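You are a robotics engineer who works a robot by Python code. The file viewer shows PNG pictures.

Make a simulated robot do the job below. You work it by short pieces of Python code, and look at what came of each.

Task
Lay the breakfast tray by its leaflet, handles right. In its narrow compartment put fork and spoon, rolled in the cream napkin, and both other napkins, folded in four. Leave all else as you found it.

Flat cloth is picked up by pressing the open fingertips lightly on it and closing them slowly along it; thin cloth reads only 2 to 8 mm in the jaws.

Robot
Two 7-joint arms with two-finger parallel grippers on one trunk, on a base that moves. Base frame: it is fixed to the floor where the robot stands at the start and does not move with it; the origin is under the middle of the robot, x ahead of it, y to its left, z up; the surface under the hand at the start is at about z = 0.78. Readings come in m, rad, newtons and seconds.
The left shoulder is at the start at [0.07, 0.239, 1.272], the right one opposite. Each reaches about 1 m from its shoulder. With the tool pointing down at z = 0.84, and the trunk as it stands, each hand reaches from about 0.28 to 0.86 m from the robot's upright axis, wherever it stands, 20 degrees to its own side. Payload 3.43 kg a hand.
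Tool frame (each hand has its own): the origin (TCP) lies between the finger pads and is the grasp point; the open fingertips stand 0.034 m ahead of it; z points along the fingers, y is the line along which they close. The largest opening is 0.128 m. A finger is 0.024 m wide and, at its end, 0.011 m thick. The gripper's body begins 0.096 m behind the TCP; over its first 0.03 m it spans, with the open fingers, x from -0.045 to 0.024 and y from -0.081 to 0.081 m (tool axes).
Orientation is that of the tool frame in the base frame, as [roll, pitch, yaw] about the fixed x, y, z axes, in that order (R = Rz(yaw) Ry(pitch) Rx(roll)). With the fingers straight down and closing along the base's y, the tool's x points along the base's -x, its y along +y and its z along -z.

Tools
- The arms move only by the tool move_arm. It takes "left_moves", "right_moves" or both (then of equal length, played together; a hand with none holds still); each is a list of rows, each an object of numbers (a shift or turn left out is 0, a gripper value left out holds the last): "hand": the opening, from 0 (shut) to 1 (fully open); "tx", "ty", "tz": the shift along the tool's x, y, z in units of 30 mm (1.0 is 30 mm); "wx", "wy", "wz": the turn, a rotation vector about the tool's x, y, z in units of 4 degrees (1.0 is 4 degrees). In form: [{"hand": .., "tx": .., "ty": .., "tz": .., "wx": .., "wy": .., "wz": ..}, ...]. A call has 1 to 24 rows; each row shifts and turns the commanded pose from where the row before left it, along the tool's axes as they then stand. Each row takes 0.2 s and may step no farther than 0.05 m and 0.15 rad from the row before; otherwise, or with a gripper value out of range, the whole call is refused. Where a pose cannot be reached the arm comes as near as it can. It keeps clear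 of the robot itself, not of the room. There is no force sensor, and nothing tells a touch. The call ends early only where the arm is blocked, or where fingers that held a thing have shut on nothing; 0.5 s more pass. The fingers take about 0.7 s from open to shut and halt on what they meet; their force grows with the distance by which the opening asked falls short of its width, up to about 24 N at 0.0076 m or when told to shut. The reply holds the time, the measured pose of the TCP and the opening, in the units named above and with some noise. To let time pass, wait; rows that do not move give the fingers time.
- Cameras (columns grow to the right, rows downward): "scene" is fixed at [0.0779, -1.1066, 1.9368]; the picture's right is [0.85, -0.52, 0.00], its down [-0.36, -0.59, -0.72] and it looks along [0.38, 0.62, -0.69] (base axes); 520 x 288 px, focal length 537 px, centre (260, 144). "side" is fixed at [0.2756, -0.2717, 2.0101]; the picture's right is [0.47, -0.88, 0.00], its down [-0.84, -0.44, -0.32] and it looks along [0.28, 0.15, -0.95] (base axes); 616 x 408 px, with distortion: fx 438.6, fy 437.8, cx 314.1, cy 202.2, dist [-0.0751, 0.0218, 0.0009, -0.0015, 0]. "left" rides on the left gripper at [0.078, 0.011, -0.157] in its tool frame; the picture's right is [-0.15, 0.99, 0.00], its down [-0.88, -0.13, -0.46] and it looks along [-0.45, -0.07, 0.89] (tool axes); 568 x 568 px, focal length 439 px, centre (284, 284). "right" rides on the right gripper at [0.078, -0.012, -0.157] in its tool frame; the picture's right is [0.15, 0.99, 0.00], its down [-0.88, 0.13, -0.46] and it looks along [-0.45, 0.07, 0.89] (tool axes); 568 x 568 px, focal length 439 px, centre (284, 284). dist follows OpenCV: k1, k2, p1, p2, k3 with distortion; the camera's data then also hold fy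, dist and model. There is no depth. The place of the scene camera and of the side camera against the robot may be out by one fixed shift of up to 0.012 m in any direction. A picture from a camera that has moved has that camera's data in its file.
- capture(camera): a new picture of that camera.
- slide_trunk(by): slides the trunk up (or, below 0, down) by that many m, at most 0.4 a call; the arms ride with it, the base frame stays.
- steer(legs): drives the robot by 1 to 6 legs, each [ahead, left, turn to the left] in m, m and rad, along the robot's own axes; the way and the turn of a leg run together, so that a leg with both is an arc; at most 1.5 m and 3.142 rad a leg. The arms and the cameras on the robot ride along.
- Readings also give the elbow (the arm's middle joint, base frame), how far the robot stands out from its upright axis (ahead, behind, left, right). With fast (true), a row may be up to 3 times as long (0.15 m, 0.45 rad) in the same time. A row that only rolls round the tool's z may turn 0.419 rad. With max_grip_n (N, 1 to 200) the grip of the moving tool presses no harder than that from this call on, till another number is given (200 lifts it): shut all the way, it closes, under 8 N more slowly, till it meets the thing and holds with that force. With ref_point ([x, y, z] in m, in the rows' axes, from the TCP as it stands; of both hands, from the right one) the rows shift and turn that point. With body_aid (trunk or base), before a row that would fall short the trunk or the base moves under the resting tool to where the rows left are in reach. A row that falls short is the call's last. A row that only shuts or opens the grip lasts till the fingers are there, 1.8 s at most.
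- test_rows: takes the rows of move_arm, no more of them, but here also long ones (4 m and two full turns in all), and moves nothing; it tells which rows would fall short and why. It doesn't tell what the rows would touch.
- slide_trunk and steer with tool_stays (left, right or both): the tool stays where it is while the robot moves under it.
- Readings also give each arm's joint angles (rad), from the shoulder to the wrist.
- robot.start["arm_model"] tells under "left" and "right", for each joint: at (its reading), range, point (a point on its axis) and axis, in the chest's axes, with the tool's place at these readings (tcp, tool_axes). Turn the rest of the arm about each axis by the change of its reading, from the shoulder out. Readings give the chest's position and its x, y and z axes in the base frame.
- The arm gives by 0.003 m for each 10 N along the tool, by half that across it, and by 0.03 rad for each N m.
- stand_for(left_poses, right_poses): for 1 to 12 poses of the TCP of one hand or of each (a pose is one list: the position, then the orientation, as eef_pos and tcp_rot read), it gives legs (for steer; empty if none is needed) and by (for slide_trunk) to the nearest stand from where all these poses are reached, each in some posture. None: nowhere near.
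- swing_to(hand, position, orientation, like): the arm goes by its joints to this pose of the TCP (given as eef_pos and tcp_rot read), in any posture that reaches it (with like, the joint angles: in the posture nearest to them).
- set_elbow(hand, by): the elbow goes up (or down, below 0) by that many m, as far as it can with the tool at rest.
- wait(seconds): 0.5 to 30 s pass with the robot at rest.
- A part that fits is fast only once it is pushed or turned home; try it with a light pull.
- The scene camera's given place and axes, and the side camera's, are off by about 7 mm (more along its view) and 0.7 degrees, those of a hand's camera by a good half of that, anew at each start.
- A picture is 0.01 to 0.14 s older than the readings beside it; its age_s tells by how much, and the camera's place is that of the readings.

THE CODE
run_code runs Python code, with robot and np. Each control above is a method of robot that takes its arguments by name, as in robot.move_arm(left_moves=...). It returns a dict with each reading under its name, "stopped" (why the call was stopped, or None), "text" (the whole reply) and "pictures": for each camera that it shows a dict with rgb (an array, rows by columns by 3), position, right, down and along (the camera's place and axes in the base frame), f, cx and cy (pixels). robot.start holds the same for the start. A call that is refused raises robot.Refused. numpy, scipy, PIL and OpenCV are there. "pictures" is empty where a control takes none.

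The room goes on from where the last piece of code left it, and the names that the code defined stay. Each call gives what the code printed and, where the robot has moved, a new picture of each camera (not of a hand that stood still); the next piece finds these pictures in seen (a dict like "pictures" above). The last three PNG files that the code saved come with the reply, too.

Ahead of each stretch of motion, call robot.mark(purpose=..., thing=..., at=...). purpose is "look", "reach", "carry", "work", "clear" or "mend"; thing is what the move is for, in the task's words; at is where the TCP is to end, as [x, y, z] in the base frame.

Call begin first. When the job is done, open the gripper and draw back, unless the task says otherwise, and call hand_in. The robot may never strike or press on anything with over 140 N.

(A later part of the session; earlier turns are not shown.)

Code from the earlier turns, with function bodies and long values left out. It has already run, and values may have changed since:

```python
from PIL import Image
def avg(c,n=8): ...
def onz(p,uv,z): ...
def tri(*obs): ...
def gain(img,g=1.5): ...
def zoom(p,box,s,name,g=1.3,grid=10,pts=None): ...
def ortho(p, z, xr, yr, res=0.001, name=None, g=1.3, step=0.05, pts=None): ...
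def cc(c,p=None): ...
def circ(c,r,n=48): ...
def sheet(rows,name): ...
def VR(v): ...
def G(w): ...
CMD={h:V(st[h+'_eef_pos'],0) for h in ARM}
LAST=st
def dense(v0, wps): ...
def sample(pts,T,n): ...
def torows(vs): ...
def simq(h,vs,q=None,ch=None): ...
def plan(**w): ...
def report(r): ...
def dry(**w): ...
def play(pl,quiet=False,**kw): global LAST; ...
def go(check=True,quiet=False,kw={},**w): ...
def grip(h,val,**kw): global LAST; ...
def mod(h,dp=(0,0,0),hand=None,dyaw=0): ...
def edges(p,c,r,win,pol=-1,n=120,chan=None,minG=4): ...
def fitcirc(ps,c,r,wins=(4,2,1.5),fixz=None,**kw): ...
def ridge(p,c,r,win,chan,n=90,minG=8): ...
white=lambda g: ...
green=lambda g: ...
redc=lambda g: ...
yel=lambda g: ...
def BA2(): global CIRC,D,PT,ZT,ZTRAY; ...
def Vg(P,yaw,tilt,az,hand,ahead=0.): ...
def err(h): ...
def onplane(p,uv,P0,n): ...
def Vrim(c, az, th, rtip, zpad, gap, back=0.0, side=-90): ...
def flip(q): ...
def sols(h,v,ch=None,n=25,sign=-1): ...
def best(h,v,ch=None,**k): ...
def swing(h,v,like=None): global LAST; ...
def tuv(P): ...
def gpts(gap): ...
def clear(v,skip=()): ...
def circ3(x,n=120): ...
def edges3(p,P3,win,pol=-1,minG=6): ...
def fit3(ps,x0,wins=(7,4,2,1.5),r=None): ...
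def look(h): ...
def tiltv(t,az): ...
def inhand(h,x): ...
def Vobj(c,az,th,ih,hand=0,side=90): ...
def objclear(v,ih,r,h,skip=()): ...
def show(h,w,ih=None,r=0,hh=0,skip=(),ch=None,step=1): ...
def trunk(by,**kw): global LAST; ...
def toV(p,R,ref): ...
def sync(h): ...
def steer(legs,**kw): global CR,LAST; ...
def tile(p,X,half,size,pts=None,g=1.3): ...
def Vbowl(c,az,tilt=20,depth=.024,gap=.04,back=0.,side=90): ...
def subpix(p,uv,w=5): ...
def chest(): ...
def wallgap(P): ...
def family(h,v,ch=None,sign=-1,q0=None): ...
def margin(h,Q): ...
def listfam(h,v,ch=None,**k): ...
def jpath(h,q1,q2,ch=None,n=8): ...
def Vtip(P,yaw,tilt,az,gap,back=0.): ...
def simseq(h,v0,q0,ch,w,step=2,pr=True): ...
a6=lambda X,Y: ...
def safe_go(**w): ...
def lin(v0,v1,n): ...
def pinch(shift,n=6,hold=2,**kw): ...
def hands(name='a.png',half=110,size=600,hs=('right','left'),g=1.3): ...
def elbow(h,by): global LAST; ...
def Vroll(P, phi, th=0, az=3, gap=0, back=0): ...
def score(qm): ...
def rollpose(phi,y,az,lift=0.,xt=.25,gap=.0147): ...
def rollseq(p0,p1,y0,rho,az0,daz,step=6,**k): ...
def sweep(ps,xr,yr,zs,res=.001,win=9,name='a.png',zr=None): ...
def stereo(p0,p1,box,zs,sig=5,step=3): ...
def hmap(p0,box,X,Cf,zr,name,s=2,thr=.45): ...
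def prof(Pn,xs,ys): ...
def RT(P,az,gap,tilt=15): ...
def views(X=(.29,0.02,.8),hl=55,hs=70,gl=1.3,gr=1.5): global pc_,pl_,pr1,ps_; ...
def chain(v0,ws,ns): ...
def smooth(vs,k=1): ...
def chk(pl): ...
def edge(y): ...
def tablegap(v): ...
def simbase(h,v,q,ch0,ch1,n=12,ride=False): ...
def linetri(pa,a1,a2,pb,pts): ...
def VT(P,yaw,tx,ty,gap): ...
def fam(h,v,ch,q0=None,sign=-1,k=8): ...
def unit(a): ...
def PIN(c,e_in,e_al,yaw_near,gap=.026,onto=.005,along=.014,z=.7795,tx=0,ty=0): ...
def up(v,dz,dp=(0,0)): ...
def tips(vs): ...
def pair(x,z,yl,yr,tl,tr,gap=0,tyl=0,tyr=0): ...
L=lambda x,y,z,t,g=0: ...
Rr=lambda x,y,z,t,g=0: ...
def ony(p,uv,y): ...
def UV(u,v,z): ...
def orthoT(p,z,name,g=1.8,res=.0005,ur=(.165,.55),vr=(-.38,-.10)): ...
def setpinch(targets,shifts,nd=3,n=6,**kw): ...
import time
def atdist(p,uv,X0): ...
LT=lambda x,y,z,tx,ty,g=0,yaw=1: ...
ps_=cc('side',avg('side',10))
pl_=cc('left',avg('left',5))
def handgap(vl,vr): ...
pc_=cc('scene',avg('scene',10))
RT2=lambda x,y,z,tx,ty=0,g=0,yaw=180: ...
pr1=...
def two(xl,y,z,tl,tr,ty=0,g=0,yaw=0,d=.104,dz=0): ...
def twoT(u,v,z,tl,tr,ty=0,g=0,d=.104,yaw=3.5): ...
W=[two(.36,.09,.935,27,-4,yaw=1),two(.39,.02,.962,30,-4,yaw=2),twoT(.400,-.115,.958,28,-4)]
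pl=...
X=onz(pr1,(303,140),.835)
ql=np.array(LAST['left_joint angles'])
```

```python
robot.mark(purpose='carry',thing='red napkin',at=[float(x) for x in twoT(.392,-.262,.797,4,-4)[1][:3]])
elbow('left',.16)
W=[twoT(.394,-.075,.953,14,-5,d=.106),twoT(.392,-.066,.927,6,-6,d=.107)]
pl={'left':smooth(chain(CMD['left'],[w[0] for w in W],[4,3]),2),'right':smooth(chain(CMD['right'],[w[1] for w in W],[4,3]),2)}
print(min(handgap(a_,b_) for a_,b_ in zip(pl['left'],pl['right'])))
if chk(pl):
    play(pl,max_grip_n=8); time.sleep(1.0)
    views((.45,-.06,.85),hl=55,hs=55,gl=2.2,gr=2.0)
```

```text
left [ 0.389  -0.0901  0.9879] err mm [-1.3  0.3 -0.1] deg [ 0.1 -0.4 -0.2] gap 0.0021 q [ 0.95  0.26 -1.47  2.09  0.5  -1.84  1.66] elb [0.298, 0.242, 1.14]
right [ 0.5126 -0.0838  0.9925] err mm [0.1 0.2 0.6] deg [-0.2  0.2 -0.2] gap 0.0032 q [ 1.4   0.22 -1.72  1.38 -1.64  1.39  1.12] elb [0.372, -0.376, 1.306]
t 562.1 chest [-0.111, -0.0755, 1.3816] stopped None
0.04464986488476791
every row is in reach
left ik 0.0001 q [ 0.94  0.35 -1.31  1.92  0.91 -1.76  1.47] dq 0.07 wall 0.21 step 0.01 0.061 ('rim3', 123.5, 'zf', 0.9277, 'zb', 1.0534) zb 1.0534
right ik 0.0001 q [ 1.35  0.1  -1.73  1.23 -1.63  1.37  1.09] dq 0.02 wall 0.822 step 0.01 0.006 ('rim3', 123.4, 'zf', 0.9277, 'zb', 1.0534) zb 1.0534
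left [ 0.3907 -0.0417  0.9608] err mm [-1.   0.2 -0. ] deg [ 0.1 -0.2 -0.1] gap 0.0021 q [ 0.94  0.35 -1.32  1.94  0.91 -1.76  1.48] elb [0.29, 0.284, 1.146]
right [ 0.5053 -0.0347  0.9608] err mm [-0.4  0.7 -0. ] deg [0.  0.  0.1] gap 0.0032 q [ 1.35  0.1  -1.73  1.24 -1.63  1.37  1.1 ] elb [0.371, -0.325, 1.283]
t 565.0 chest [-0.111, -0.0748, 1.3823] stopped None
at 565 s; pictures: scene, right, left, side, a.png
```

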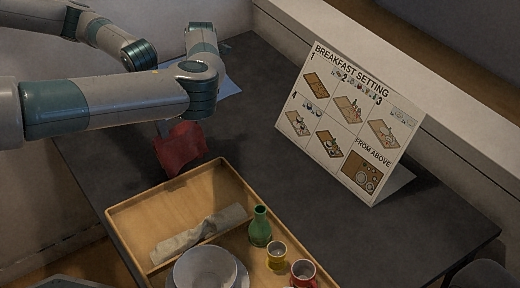

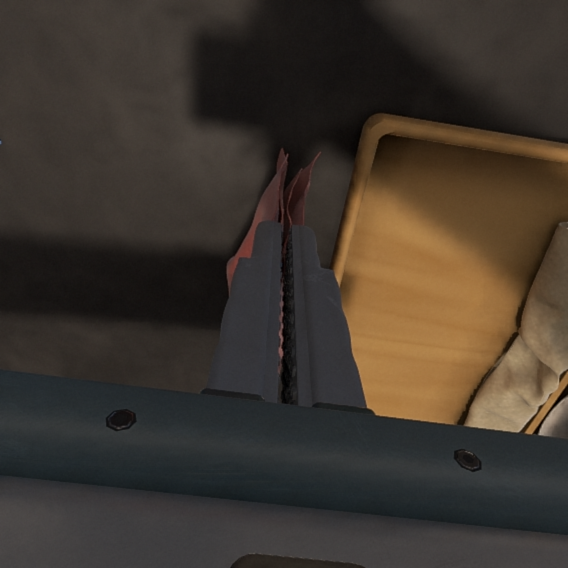

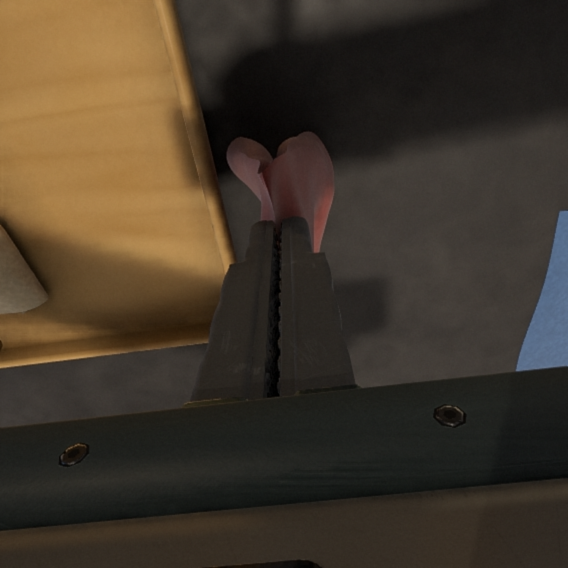

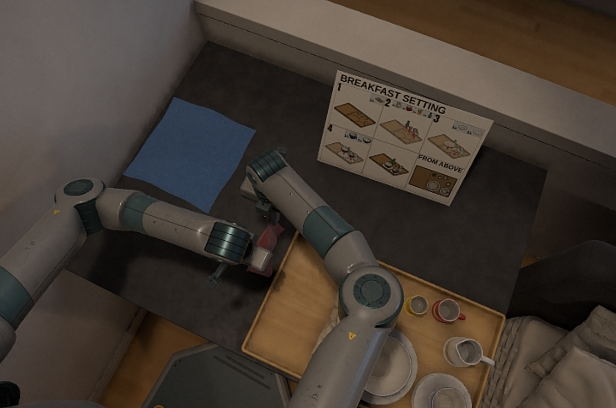

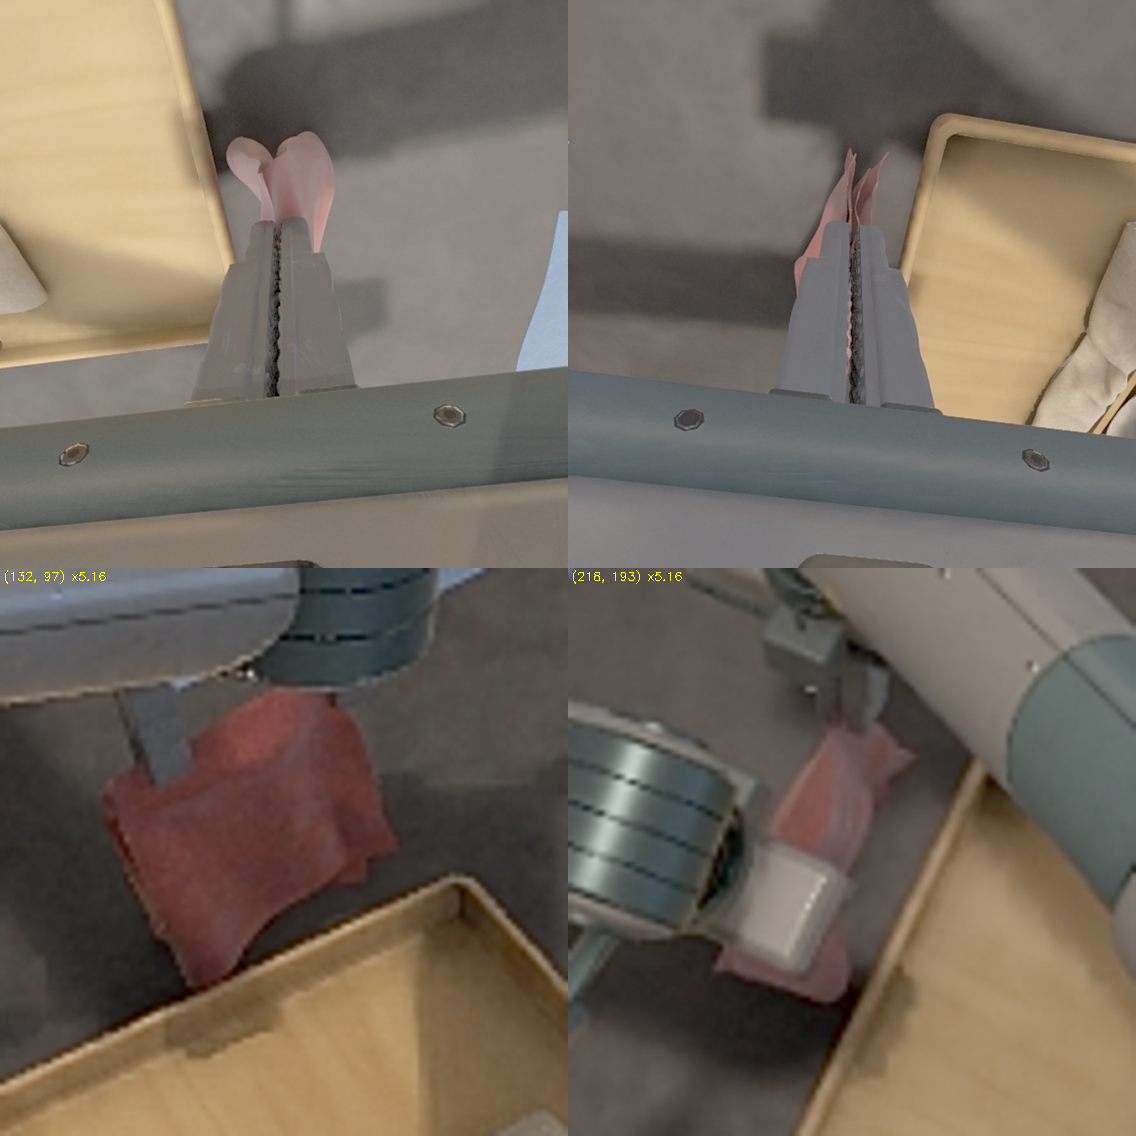

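```python
W=[twoT(.392,-.088,.907,5,-6,d=.107),twoT(.392,-.14,.885,5,-6,2,d=.107),twoT(.392,-.20,.852,5,-6,6,d=.107),twoT(.392,-.245,.818,5,-6,10,d=.107),twoT(.392,-.258,.799,5,-6,12,d=.107)]
ns=[3,4,4,4,3]
pl={'left':smooth(chain(CMD['left'],[w[0] for w in W],ns),2),'right':smooth(chain(CMD['right'],[w[1] for w in W],ns),2)}
print(min(handgap(a_,b_) for a_,b_ in zip(pl['left'],pl['right'])))
if chk(pl):
    play(pl,max_grip_n=8)
    views(UV(.44,-.2,.80),hl=55,hs=55,gl=2.0,gr=2.0)
```

```text
0.040868673661530304
every row is in reach
left ik 0.0001 q [ 0.9  -0.27 -1.51  1.    0.75 -1.61  1.37] dq 0.07 wall 0.21 step 0.017 0.017 ('vneck', 66.5, 'zf', 0.7977, 'zb', 0.9104) zb 0.9104
right ik 0.0002 q [ 1.13  0.48 -1.68  1.21 -1.6   1.07  0.64] dq 0.04 wall 0.822 step 0.017 0.017 ('rim0', 17.9, 'zf', 0.7976, 'zb', 0.9096) zb 0.9096
left [ 0.4029 -0.2412  0.8315] err mm [-1.2 -0.6 -0.6] deg [ 0.  -0.1 -0.1] gap 0.0021 q [ 0.9  -0.25 -1.52  1.04  0.76 -1.61  1.39] elb [0.272, 0.026, 1.13]
right [ 0.5172 -0.2344  0.8326] err mm [-0.1 -0.3  0.5] deg [-0.2 -0.1 -0.2] gap 0.0032 q [ 1.14  0.48 -1.7   1.23 -1.6   1.06  0.67] elb [0.311, -0.485, 1.214]
t 569.1 chest [-0.1114, -0.0774, 1.3813] stopped None
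at 569 s; pictures: scene, right, left, side, a.png
```

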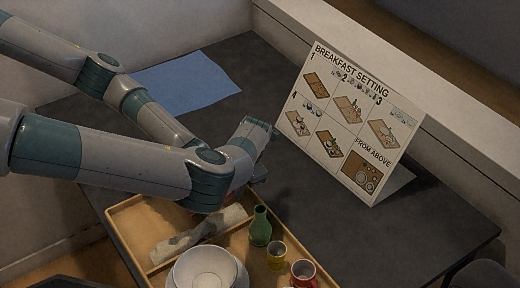

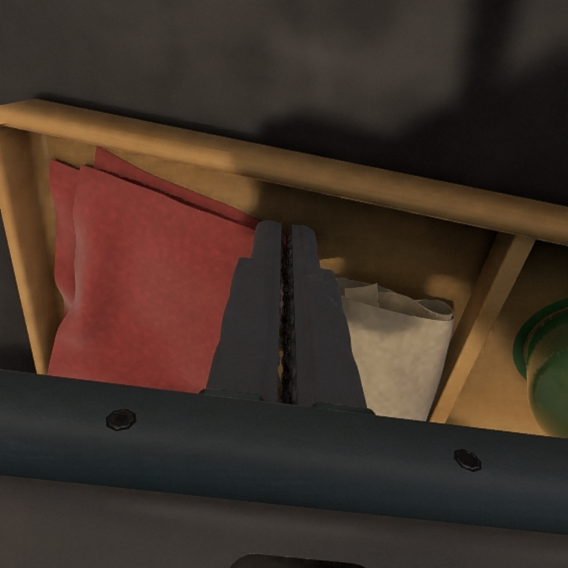

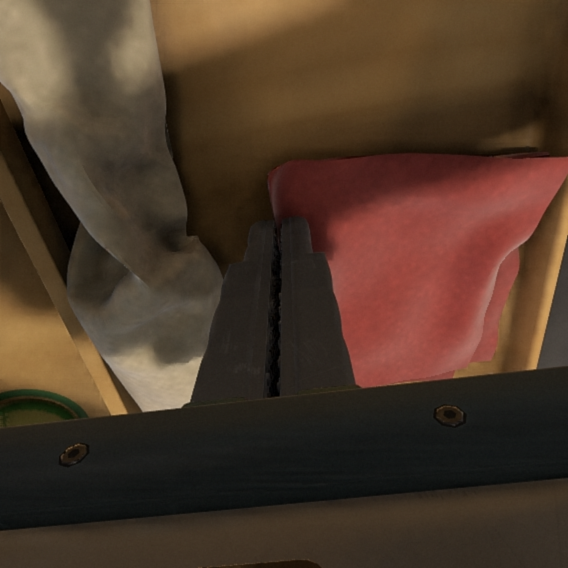

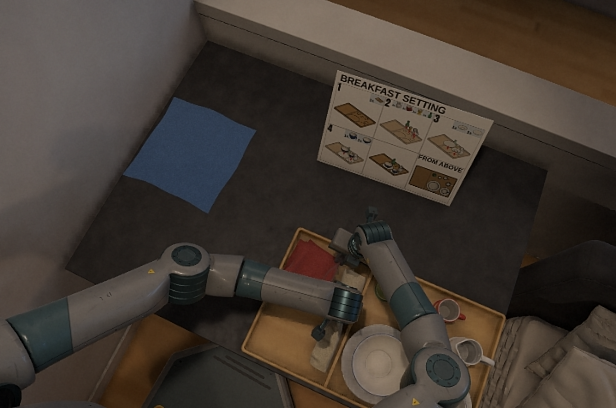

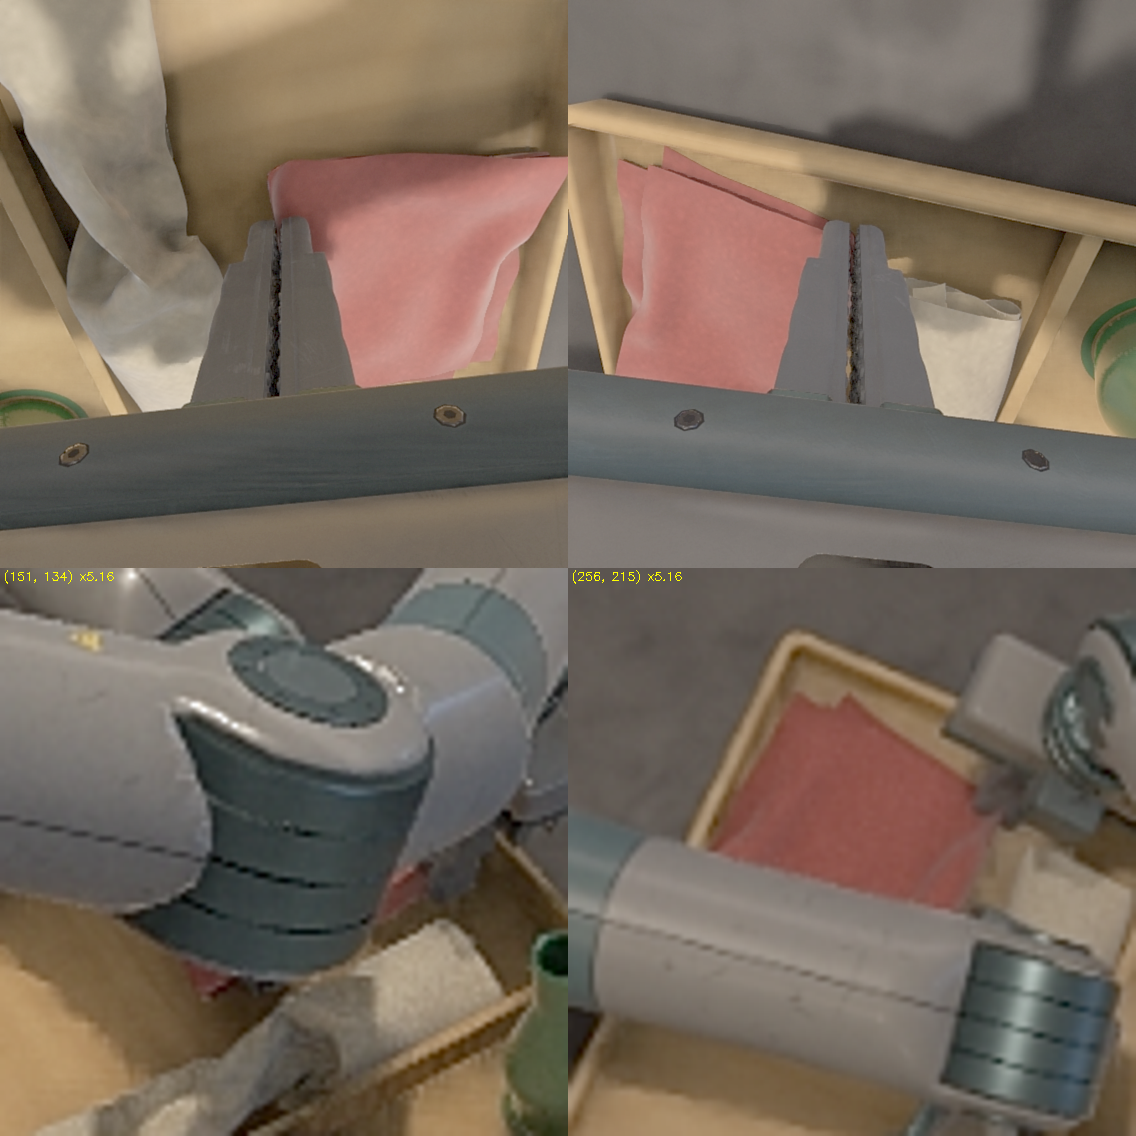

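```python
import inspect
ps_=cc('side',avg('side',4)); pc_=cc('scene',avg('scene',4)); pl_=cc('left',avg('left',2)); pr1=cc('right',avg('right',2))
a=orthoT(ps_,.80,'x.png'); b=orthoT(pc_,.80,'x.png')
Image.fromarray(np.hstack([a,b])).save('a.png')
Image.fromarray(np.hstack([gain(pl_['rgb'],1.3),gain(pr1['rgb'],1.3)])).resize((1704,852),Image.BICUBIC).save('b.png')
Image.fromarray(gain(ps_['rgb'],1.3)).resize((1232,816),Image.BICUBIC).save('c.png')
```

```text
at 569 s; pictures: a.png, b.png, c.png
```

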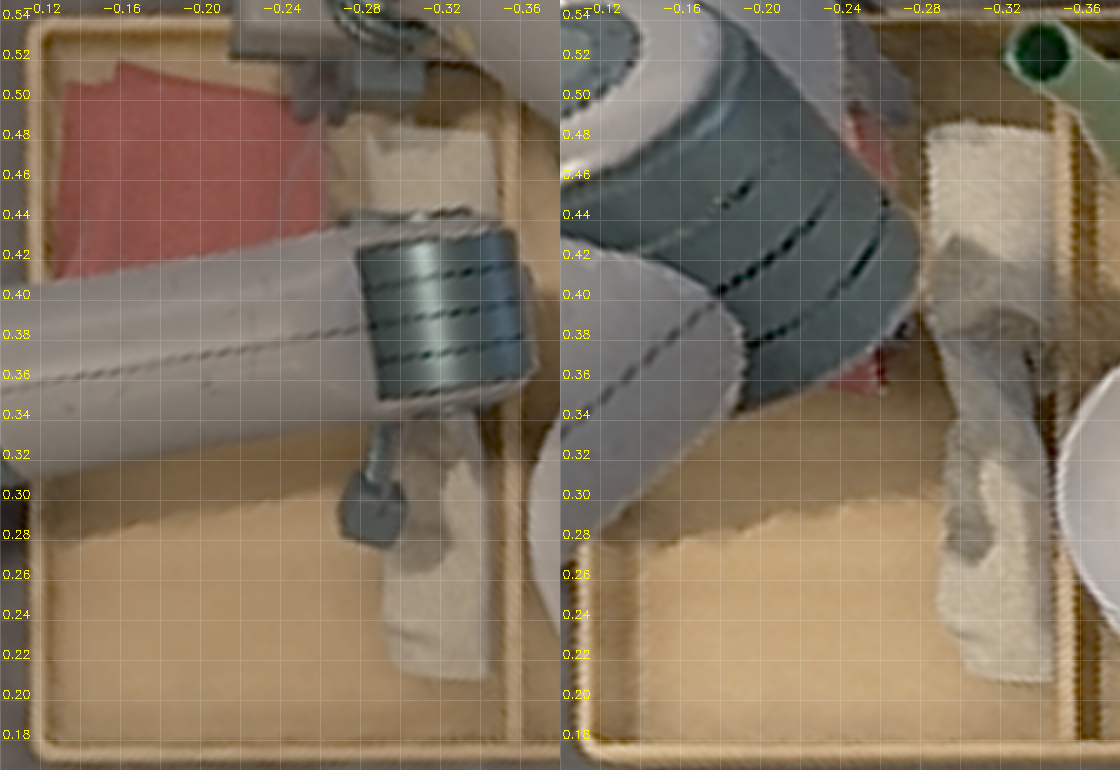

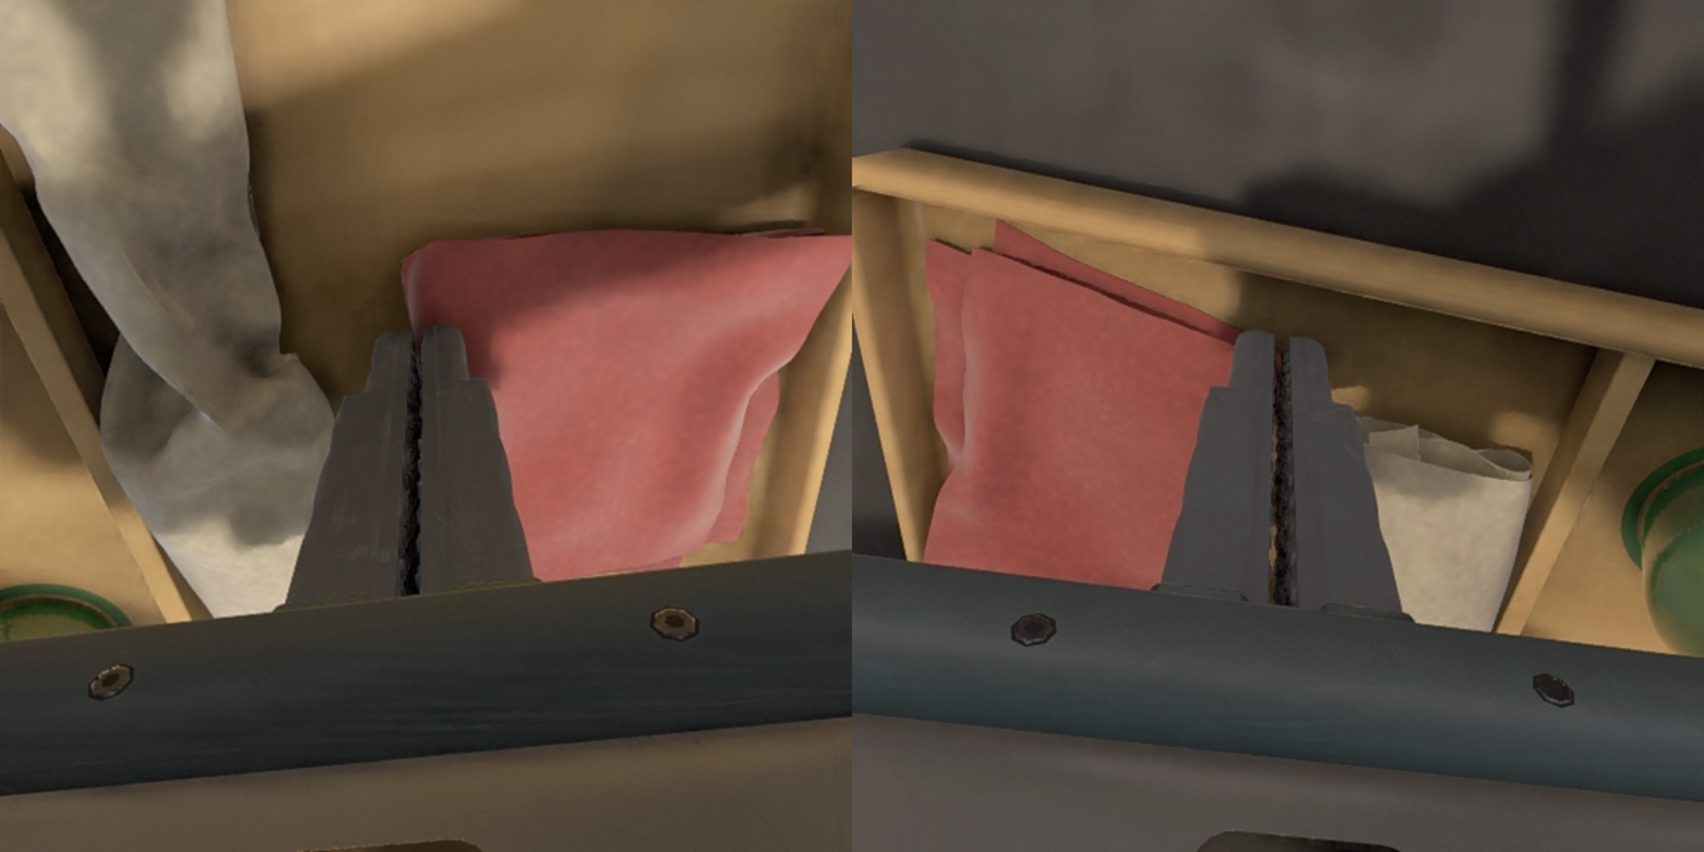

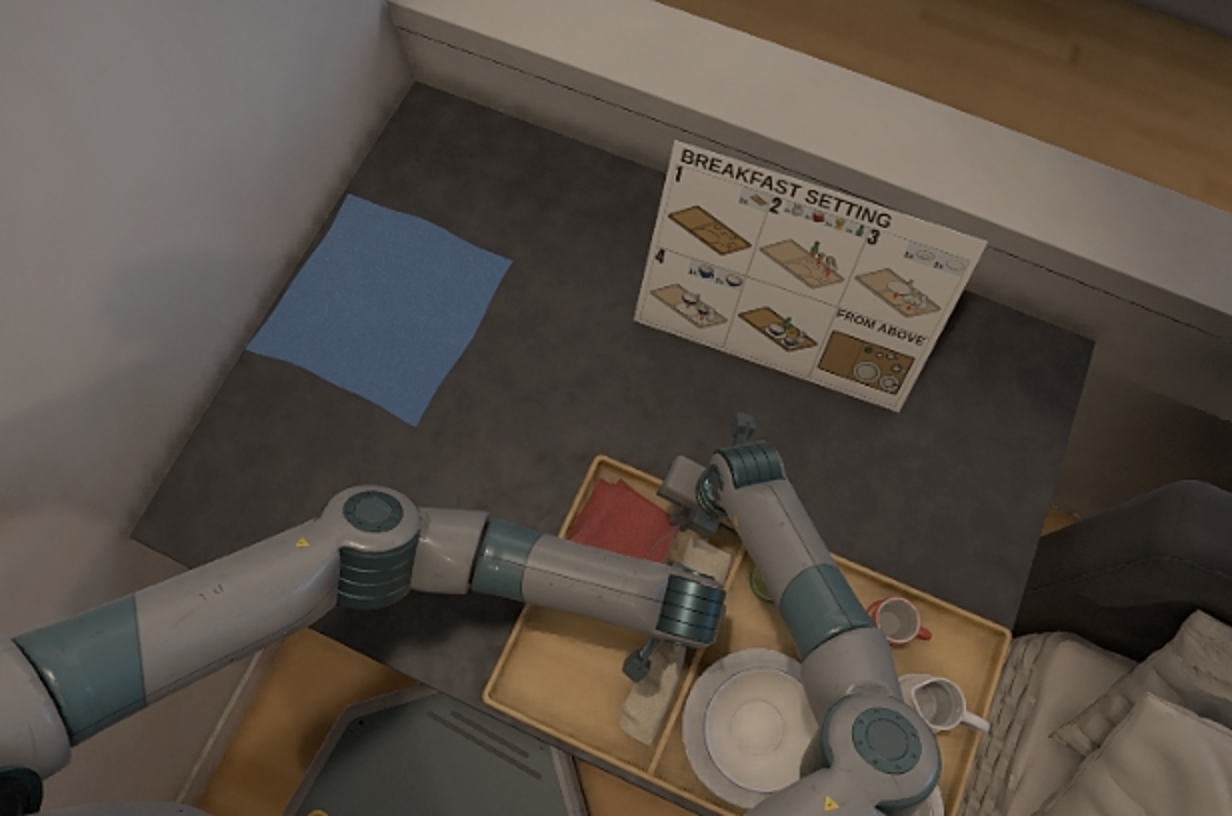

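```python
for uv,z in [((567,158),.809),((567,174),.809),((530,238),.805),((500,262),.80),((545,153),.79),((188,235),.795),((222,285),.795),((268,178),.795),((530,290),.809),((567,300),.809)]:
    print(uv,tuv(onz(pl_,uv,z)[None])[0].round(3))
print(tuv(tips([CMD['left'],CMD['right']])).round(4))
for uv,z in [((97,146),.787),((52,159),.795),((82,166),.795),((343,275),.80)]:
    print(uv,tuv(onz(pr1,uv,z)[None])[0].round(3))
print(LAST['left_joint angles'],LAST['right_joint angles'])
a=orthoT(pl_,.80,'x.png'); b=orthoT(pr1,.795,'x.png')
Image.fromarray(np.hstack([a,b])).save('a.png')
```

```text
(567, 158) [ 0.373 -0.125]
(567, 174) [ 0.381 -0.123]
(530, 238) [ 0.414 -0.133]
(500, 262) [ 0.428 -0.144]
(545, 153) [ 0.377 -0.12 ]
(188, 235) [ 0.378 -0.298]
(222, 285) [ 0.407 -0.289]
(268, 178) [ 0.36 -0.26]
(530, 290) [ 0.444 -0.13 ]
(567, 300) [ 0.458 -0.104]
[[ 0.392 -0.258]
 [ 0.499 -0.258]]
(97, 146) [ 0.524 -0.158]
(52, 159) [ 0.516 -0.138]
(82, 166) [ 0.516 -0.154]
(343, 275) [ 0.493 -0.289]
[0.901, -0.253, -1.524, 1.042, 0.757, -1.613, 1.391] [1.143, 0.485, -1.703, 1.232, -1.6, 1.065, 0.668]
at 569 s; pictures: x.png, a.png
```

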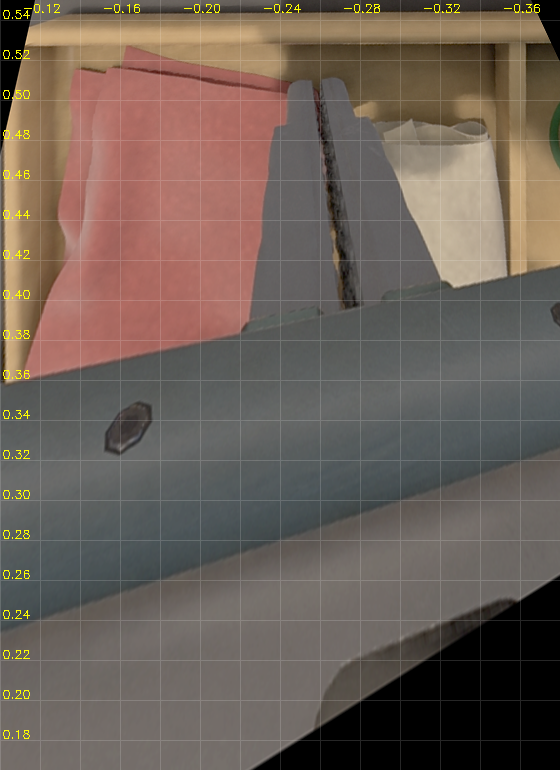

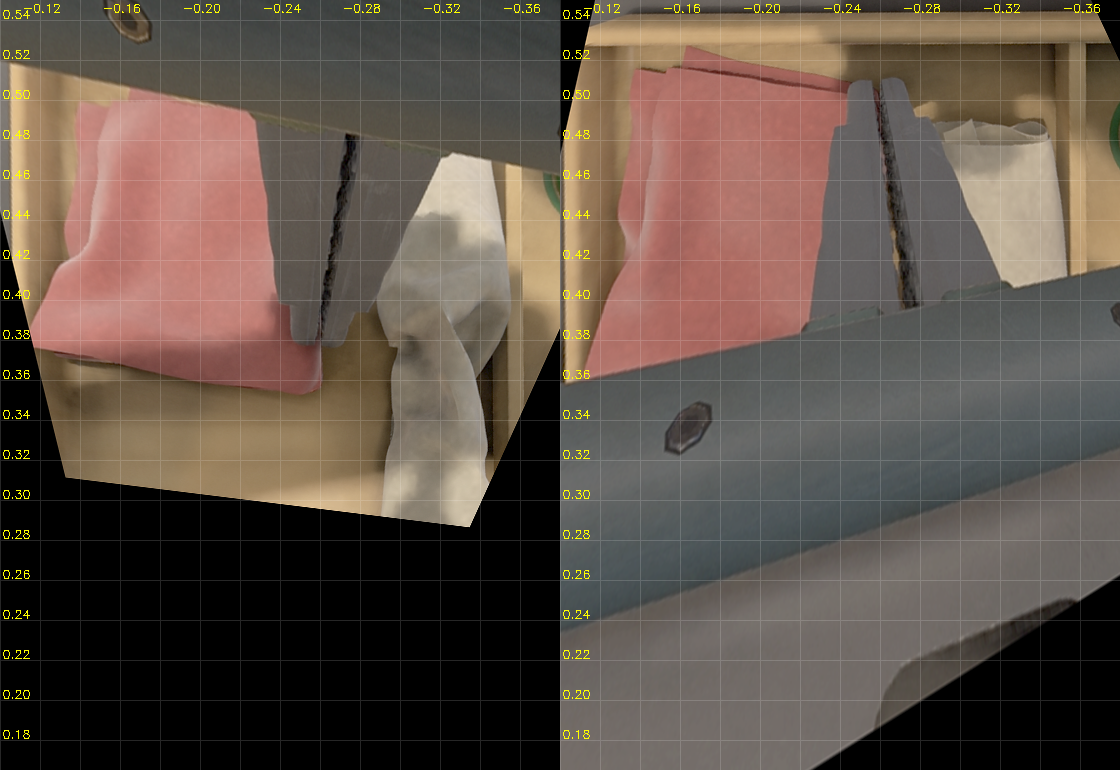

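```python
vl=twoT(.391,-.277,.803,5,-6,12,d=.107)[0]; vr=twoT(.391,-.268,.801,5,-6,12,d=.107)[1]
print(handgap(vl,vr))
pl={'left':smooth(chain(CMD['left'],[vl],[4]),1),'right':smooth(chain(CMD['right'],[vr],[4]),1)}
if chk(pl):
    robot.mark(purpose='carry',thing='red napkin',at=list(vl[:3]))
    play(pl,max_grip_n=8)
    pl_=cc('left',avg('left',2)); pr1=cc('right',avg('right',2))
    a=orthoT(pl_,.795,None); b=orthoT(pr1,.795,None)
    Image.fromarray(np.hstack([a,b])).save('a.png')
```

```text
0.0415892832371163
every row is in reach
left ik 0.0001 q [ 0.91 -0.31 -1.52  0.95  0.76 -1.59  1.36] dq 0.02 wall 0.47 step 0.005 0.0 ('vneck', 55.6, 'zf', 0.8017, 'zb', 0.9144) zb 0.9104
right ik 0.0001 q [ 1.14  0.49 -1.7   1.22 -1.58  1.07  0.63] dq 0.0 wall 0.977 step 0.003 0.0 ('rim0', 17.9, 'zf', 0.7976, 'zb', 0.9096) zb 0.9096
left [ 0.4029 -0.2598  0.8353] err mm [-1.3 -0.1 -0.8] deg [-0.1 -0.2 -0.1] gap 0.0021 q [ 0.9  -0.3  -1.52  0.98  0.75 -1.6   1.38] elb [0.267, 0.006, 1.136]
right [ 0.5172 -0.2442  0.8344] err mm [ 0.2 -0.   0.3] deg [-0.1 -0.  -0.2] gap 0.0032 q [ 1.14  0.5  -1.7   1.24 -1.6   1.07  0.65] elb [0.308, -0.491, 1.216]
t 571.1 chest [-0.1113, -0.0778, 1.3812] stopped None
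at 571 s; pictures: scene, right, left, side, a.png
```

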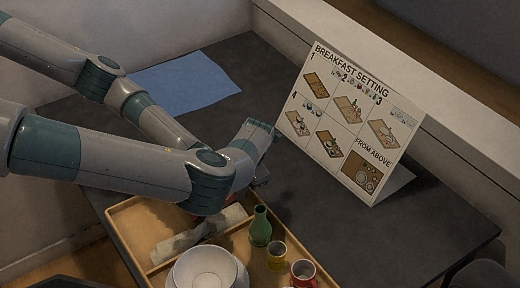

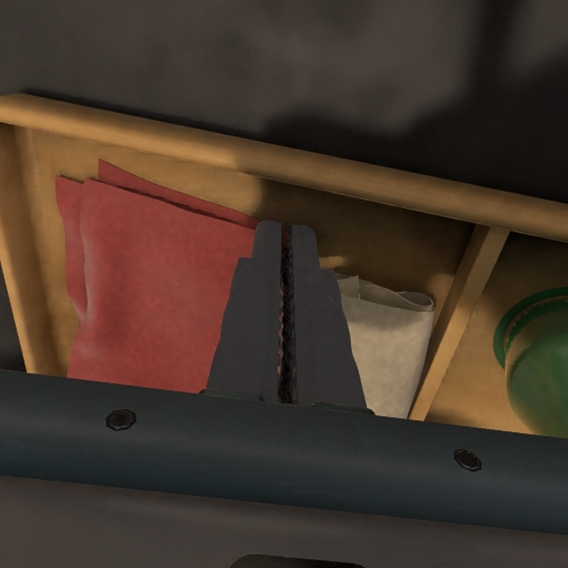

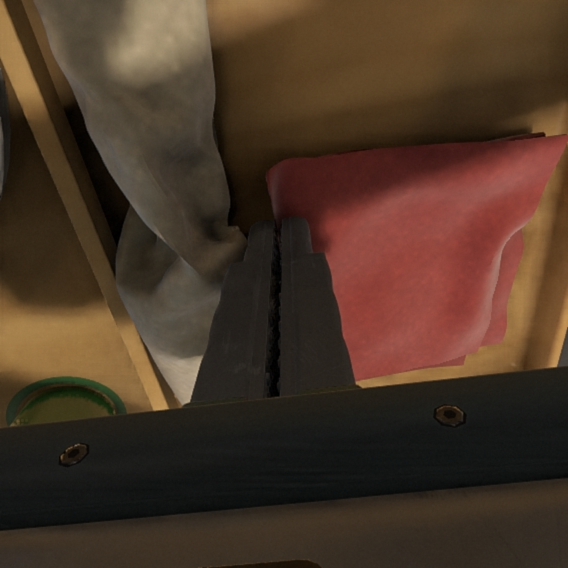

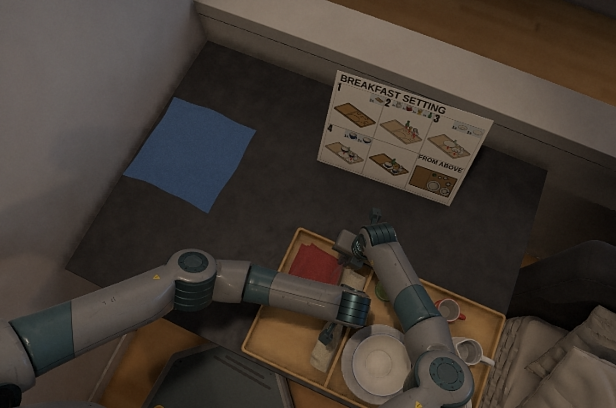

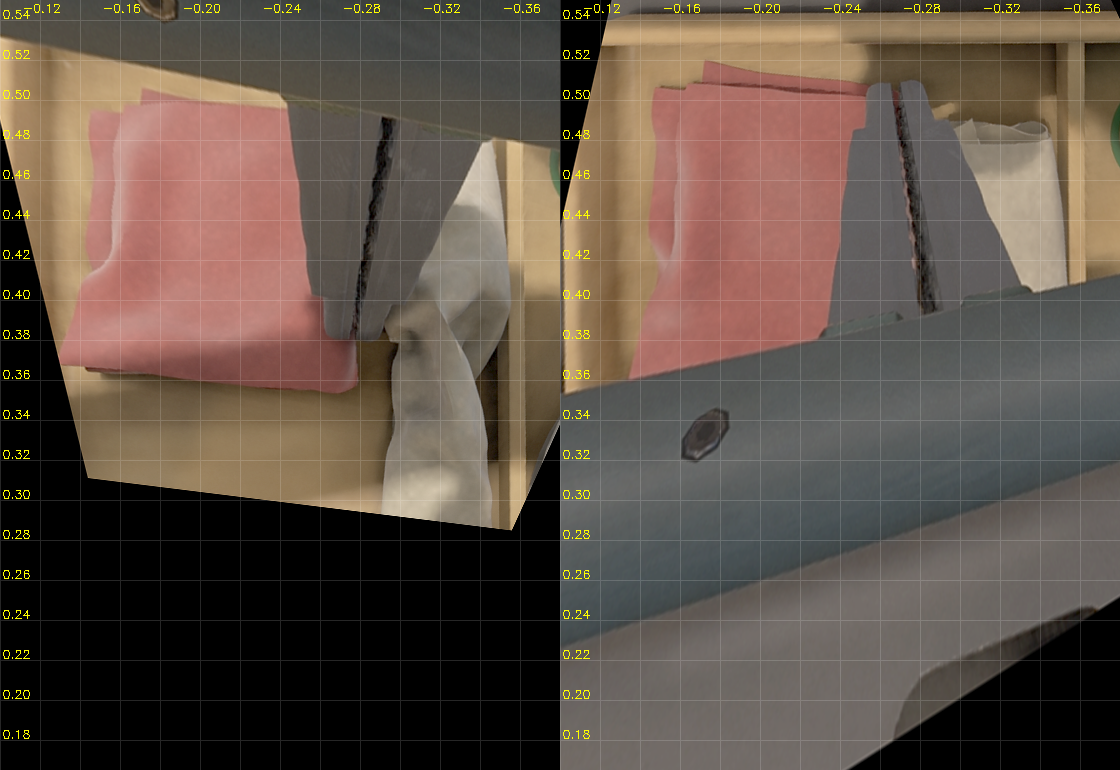

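```python
l1=twoT(.391,-.271,.801,5,-6,12,g=.02,d=.107)[0]; r1=twoT(.391,-.265,.800,5,-6,12,g=.02,d=.107)[1]
l2=twoT(.391,-.274,.822,5,-6,12,g=.026,d=.107)[0]; r2=twoT(.391,-.268,.822,5,-6,12,g=.026,d=.107)[1]
l3=twoT(.385,-.255,.885,8,-6,10,g=.03,d=.107)[0]; r3=twoT(.40,-.275,.885,5,-6,10,g=.03,d=.107)[1]
pl={'left':chain(CMD['left'],[l1,l1,l2,l3],[3,1,3,3]),'right':chain(CMD['right'],[r1,r1,r2,r3],[3,1,3,3])}
for h in pl: pl[h][4:]=smooth(pl[h][4:],1)
print(min(handgap(a,b) for a,b in zip(pl['left'],pl['right'])))
if chk(pl):
    robot.mark(purpose='clear',thing='red napkin',at=list(l3[:3]))
    play(pl,max_grip_n=8)
    pl_=cc('left',avg('left',2)); pr1=cc('right',avg('right',2))
    a=orthoT(pl_,.79,None); b=orthoT(pr1,.79,None)
    Image.fromarray(np.hstack([a,b])).save('a.png')
```

```text
0.04112577940121439
every row is in reach
left ik 0.0001 q [ 0.97 -0.18 -1.46  1.33  0.78 -1.78  1.5 ] dq 0.1 wall 0.44 step 0.022 0.021 ('rim4', 55.3, 'zf', 0.8112, 'zb', 0.9264) zb 0.9124
right ik 0.0001 q [ 1.27  0.55 -1.69  1.35 -1.57  1.19  0.73] dq 0.03 wall 0.983 step 0.021 0.012 ('rim0', 18.9, 'zf', 0.7965, 'zb', 0.9106) zb 0.9106
left [ 0.3932 -0.2369  0.9175] err mm [-1.9  0.  -0.7] deg [ 0.2 -0.1 -0.1] gap 0.029 q [ 0.97 -0.18 -1.47  1.35  0.78 -1.79  1.51] elb [0.297, 0.0569, 1.149]
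right [ 0.526  -0.2496  0.919 ] err mm [-0.4 -0.2  0.7] deg [ 0.1 -0.1  0.1] gap 0.03 q [ 1.27  0.56 -1.68  1.38 -1.58  1.19  0.74] elb [0.316, -0.512, 1.264]
t 573.7 chest [-0.1112, -0.0777, 1.3815] stopped None
at 574 s; pictures: scene, right, left, side, a.png
```

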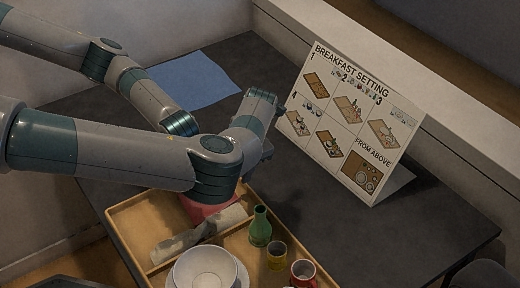

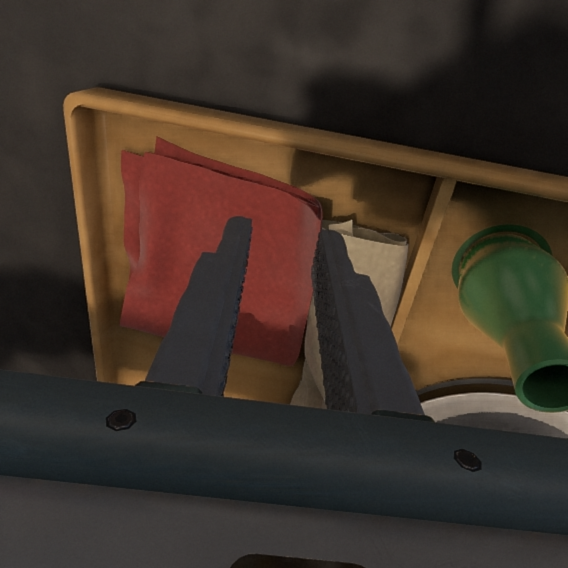

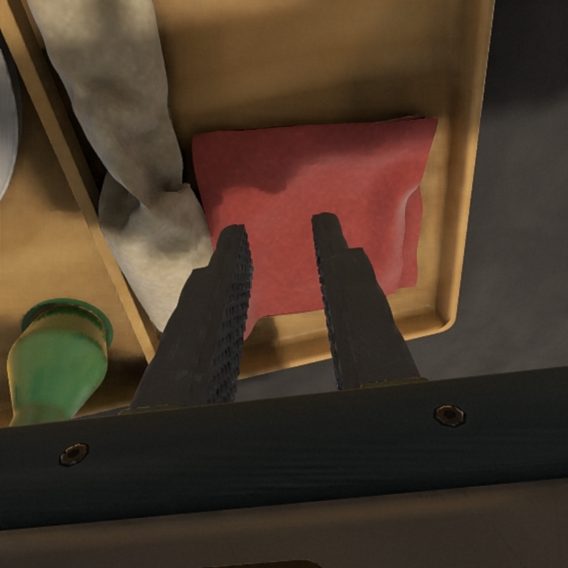

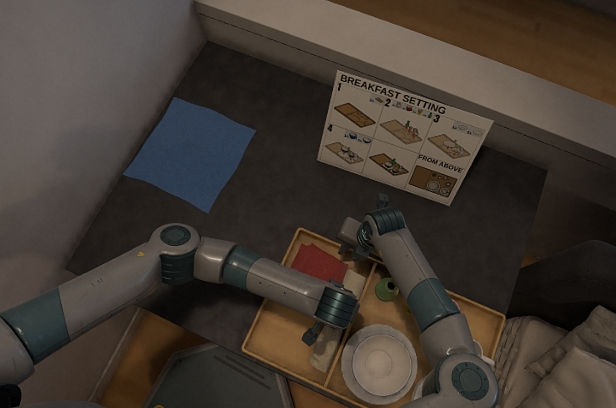

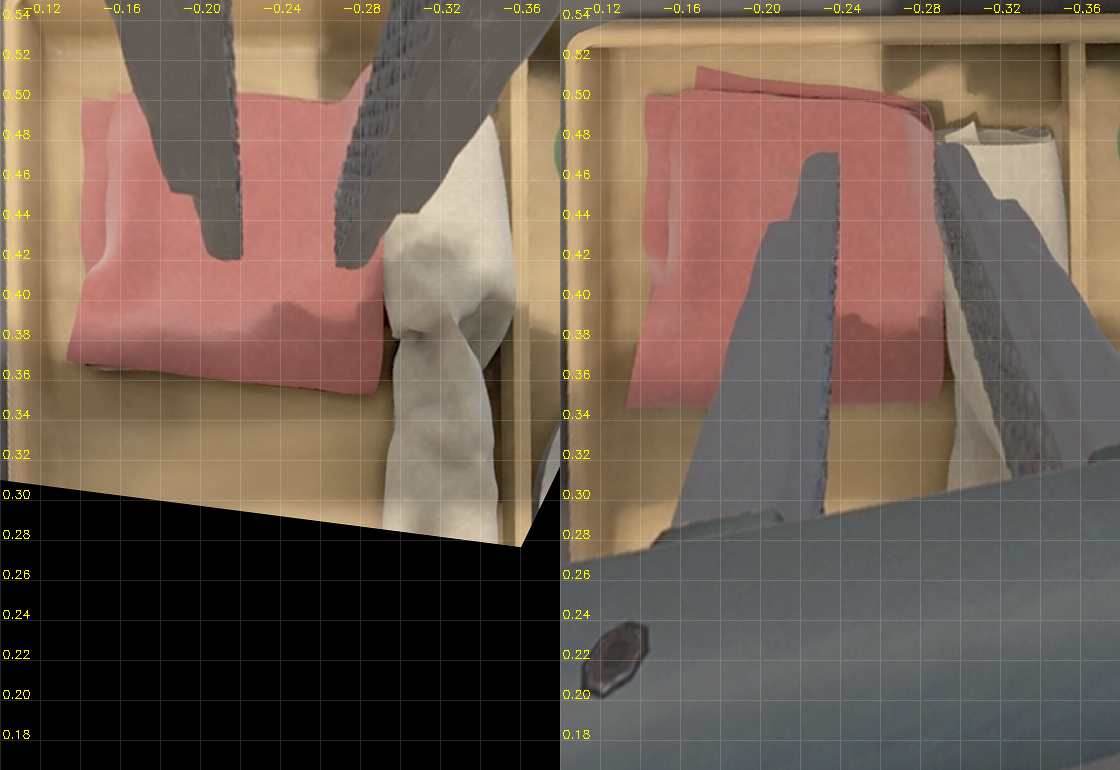

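```python
ps_=cc('side',avg('side',4)); pc_=cc('scene',avg('scene',4))
X=UV(.48,-.28,.80)
sheet([[tile(pl_,X,70,520,g=1.4),tile(pr1,X,70,520,g=1.4),tile(ps_,X,30,520,g=1.8)]],'a.png')
ortho(ps_,.779,(.40,.82),(.12,.54),.0005,'b.png',1.6,.02)
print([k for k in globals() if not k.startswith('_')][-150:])
```

```text
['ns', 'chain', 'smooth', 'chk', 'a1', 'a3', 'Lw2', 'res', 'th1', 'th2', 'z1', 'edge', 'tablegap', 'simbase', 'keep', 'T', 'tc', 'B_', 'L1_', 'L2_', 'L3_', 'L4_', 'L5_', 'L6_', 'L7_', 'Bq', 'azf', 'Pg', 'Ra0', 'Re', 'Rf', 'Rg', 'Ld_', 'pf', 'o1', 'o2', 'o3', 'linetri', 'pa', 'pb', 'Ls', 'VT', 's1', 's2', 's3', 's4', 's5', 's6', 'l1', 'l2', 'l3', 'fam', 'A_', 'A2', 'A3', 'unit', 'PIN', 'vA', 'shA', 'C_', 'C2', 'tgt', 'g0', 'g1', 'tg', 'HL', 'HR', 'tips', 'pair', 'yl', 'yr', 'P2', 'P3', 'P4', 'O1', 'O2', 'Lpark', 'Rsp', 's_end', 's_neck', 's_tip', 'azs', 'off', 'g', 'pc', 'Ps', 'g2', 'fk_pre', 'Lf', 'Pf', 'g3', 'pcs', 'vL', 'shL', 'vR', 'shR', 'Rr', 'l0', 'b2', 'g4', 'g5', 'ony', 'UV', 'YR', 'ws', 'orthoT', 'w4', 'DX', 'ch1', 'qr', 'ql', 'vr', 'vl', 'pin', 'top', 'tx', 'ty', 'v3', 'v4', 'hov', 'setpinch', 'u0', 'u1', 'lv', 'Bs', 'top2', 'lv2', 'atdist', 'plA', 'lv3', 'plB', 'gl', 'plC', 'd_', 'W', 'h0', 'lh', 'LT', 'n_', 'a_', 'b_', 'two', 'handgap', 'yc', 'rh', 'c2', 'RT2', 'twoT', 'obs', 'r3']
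at 574 s; pictures: a.png, b.png
```

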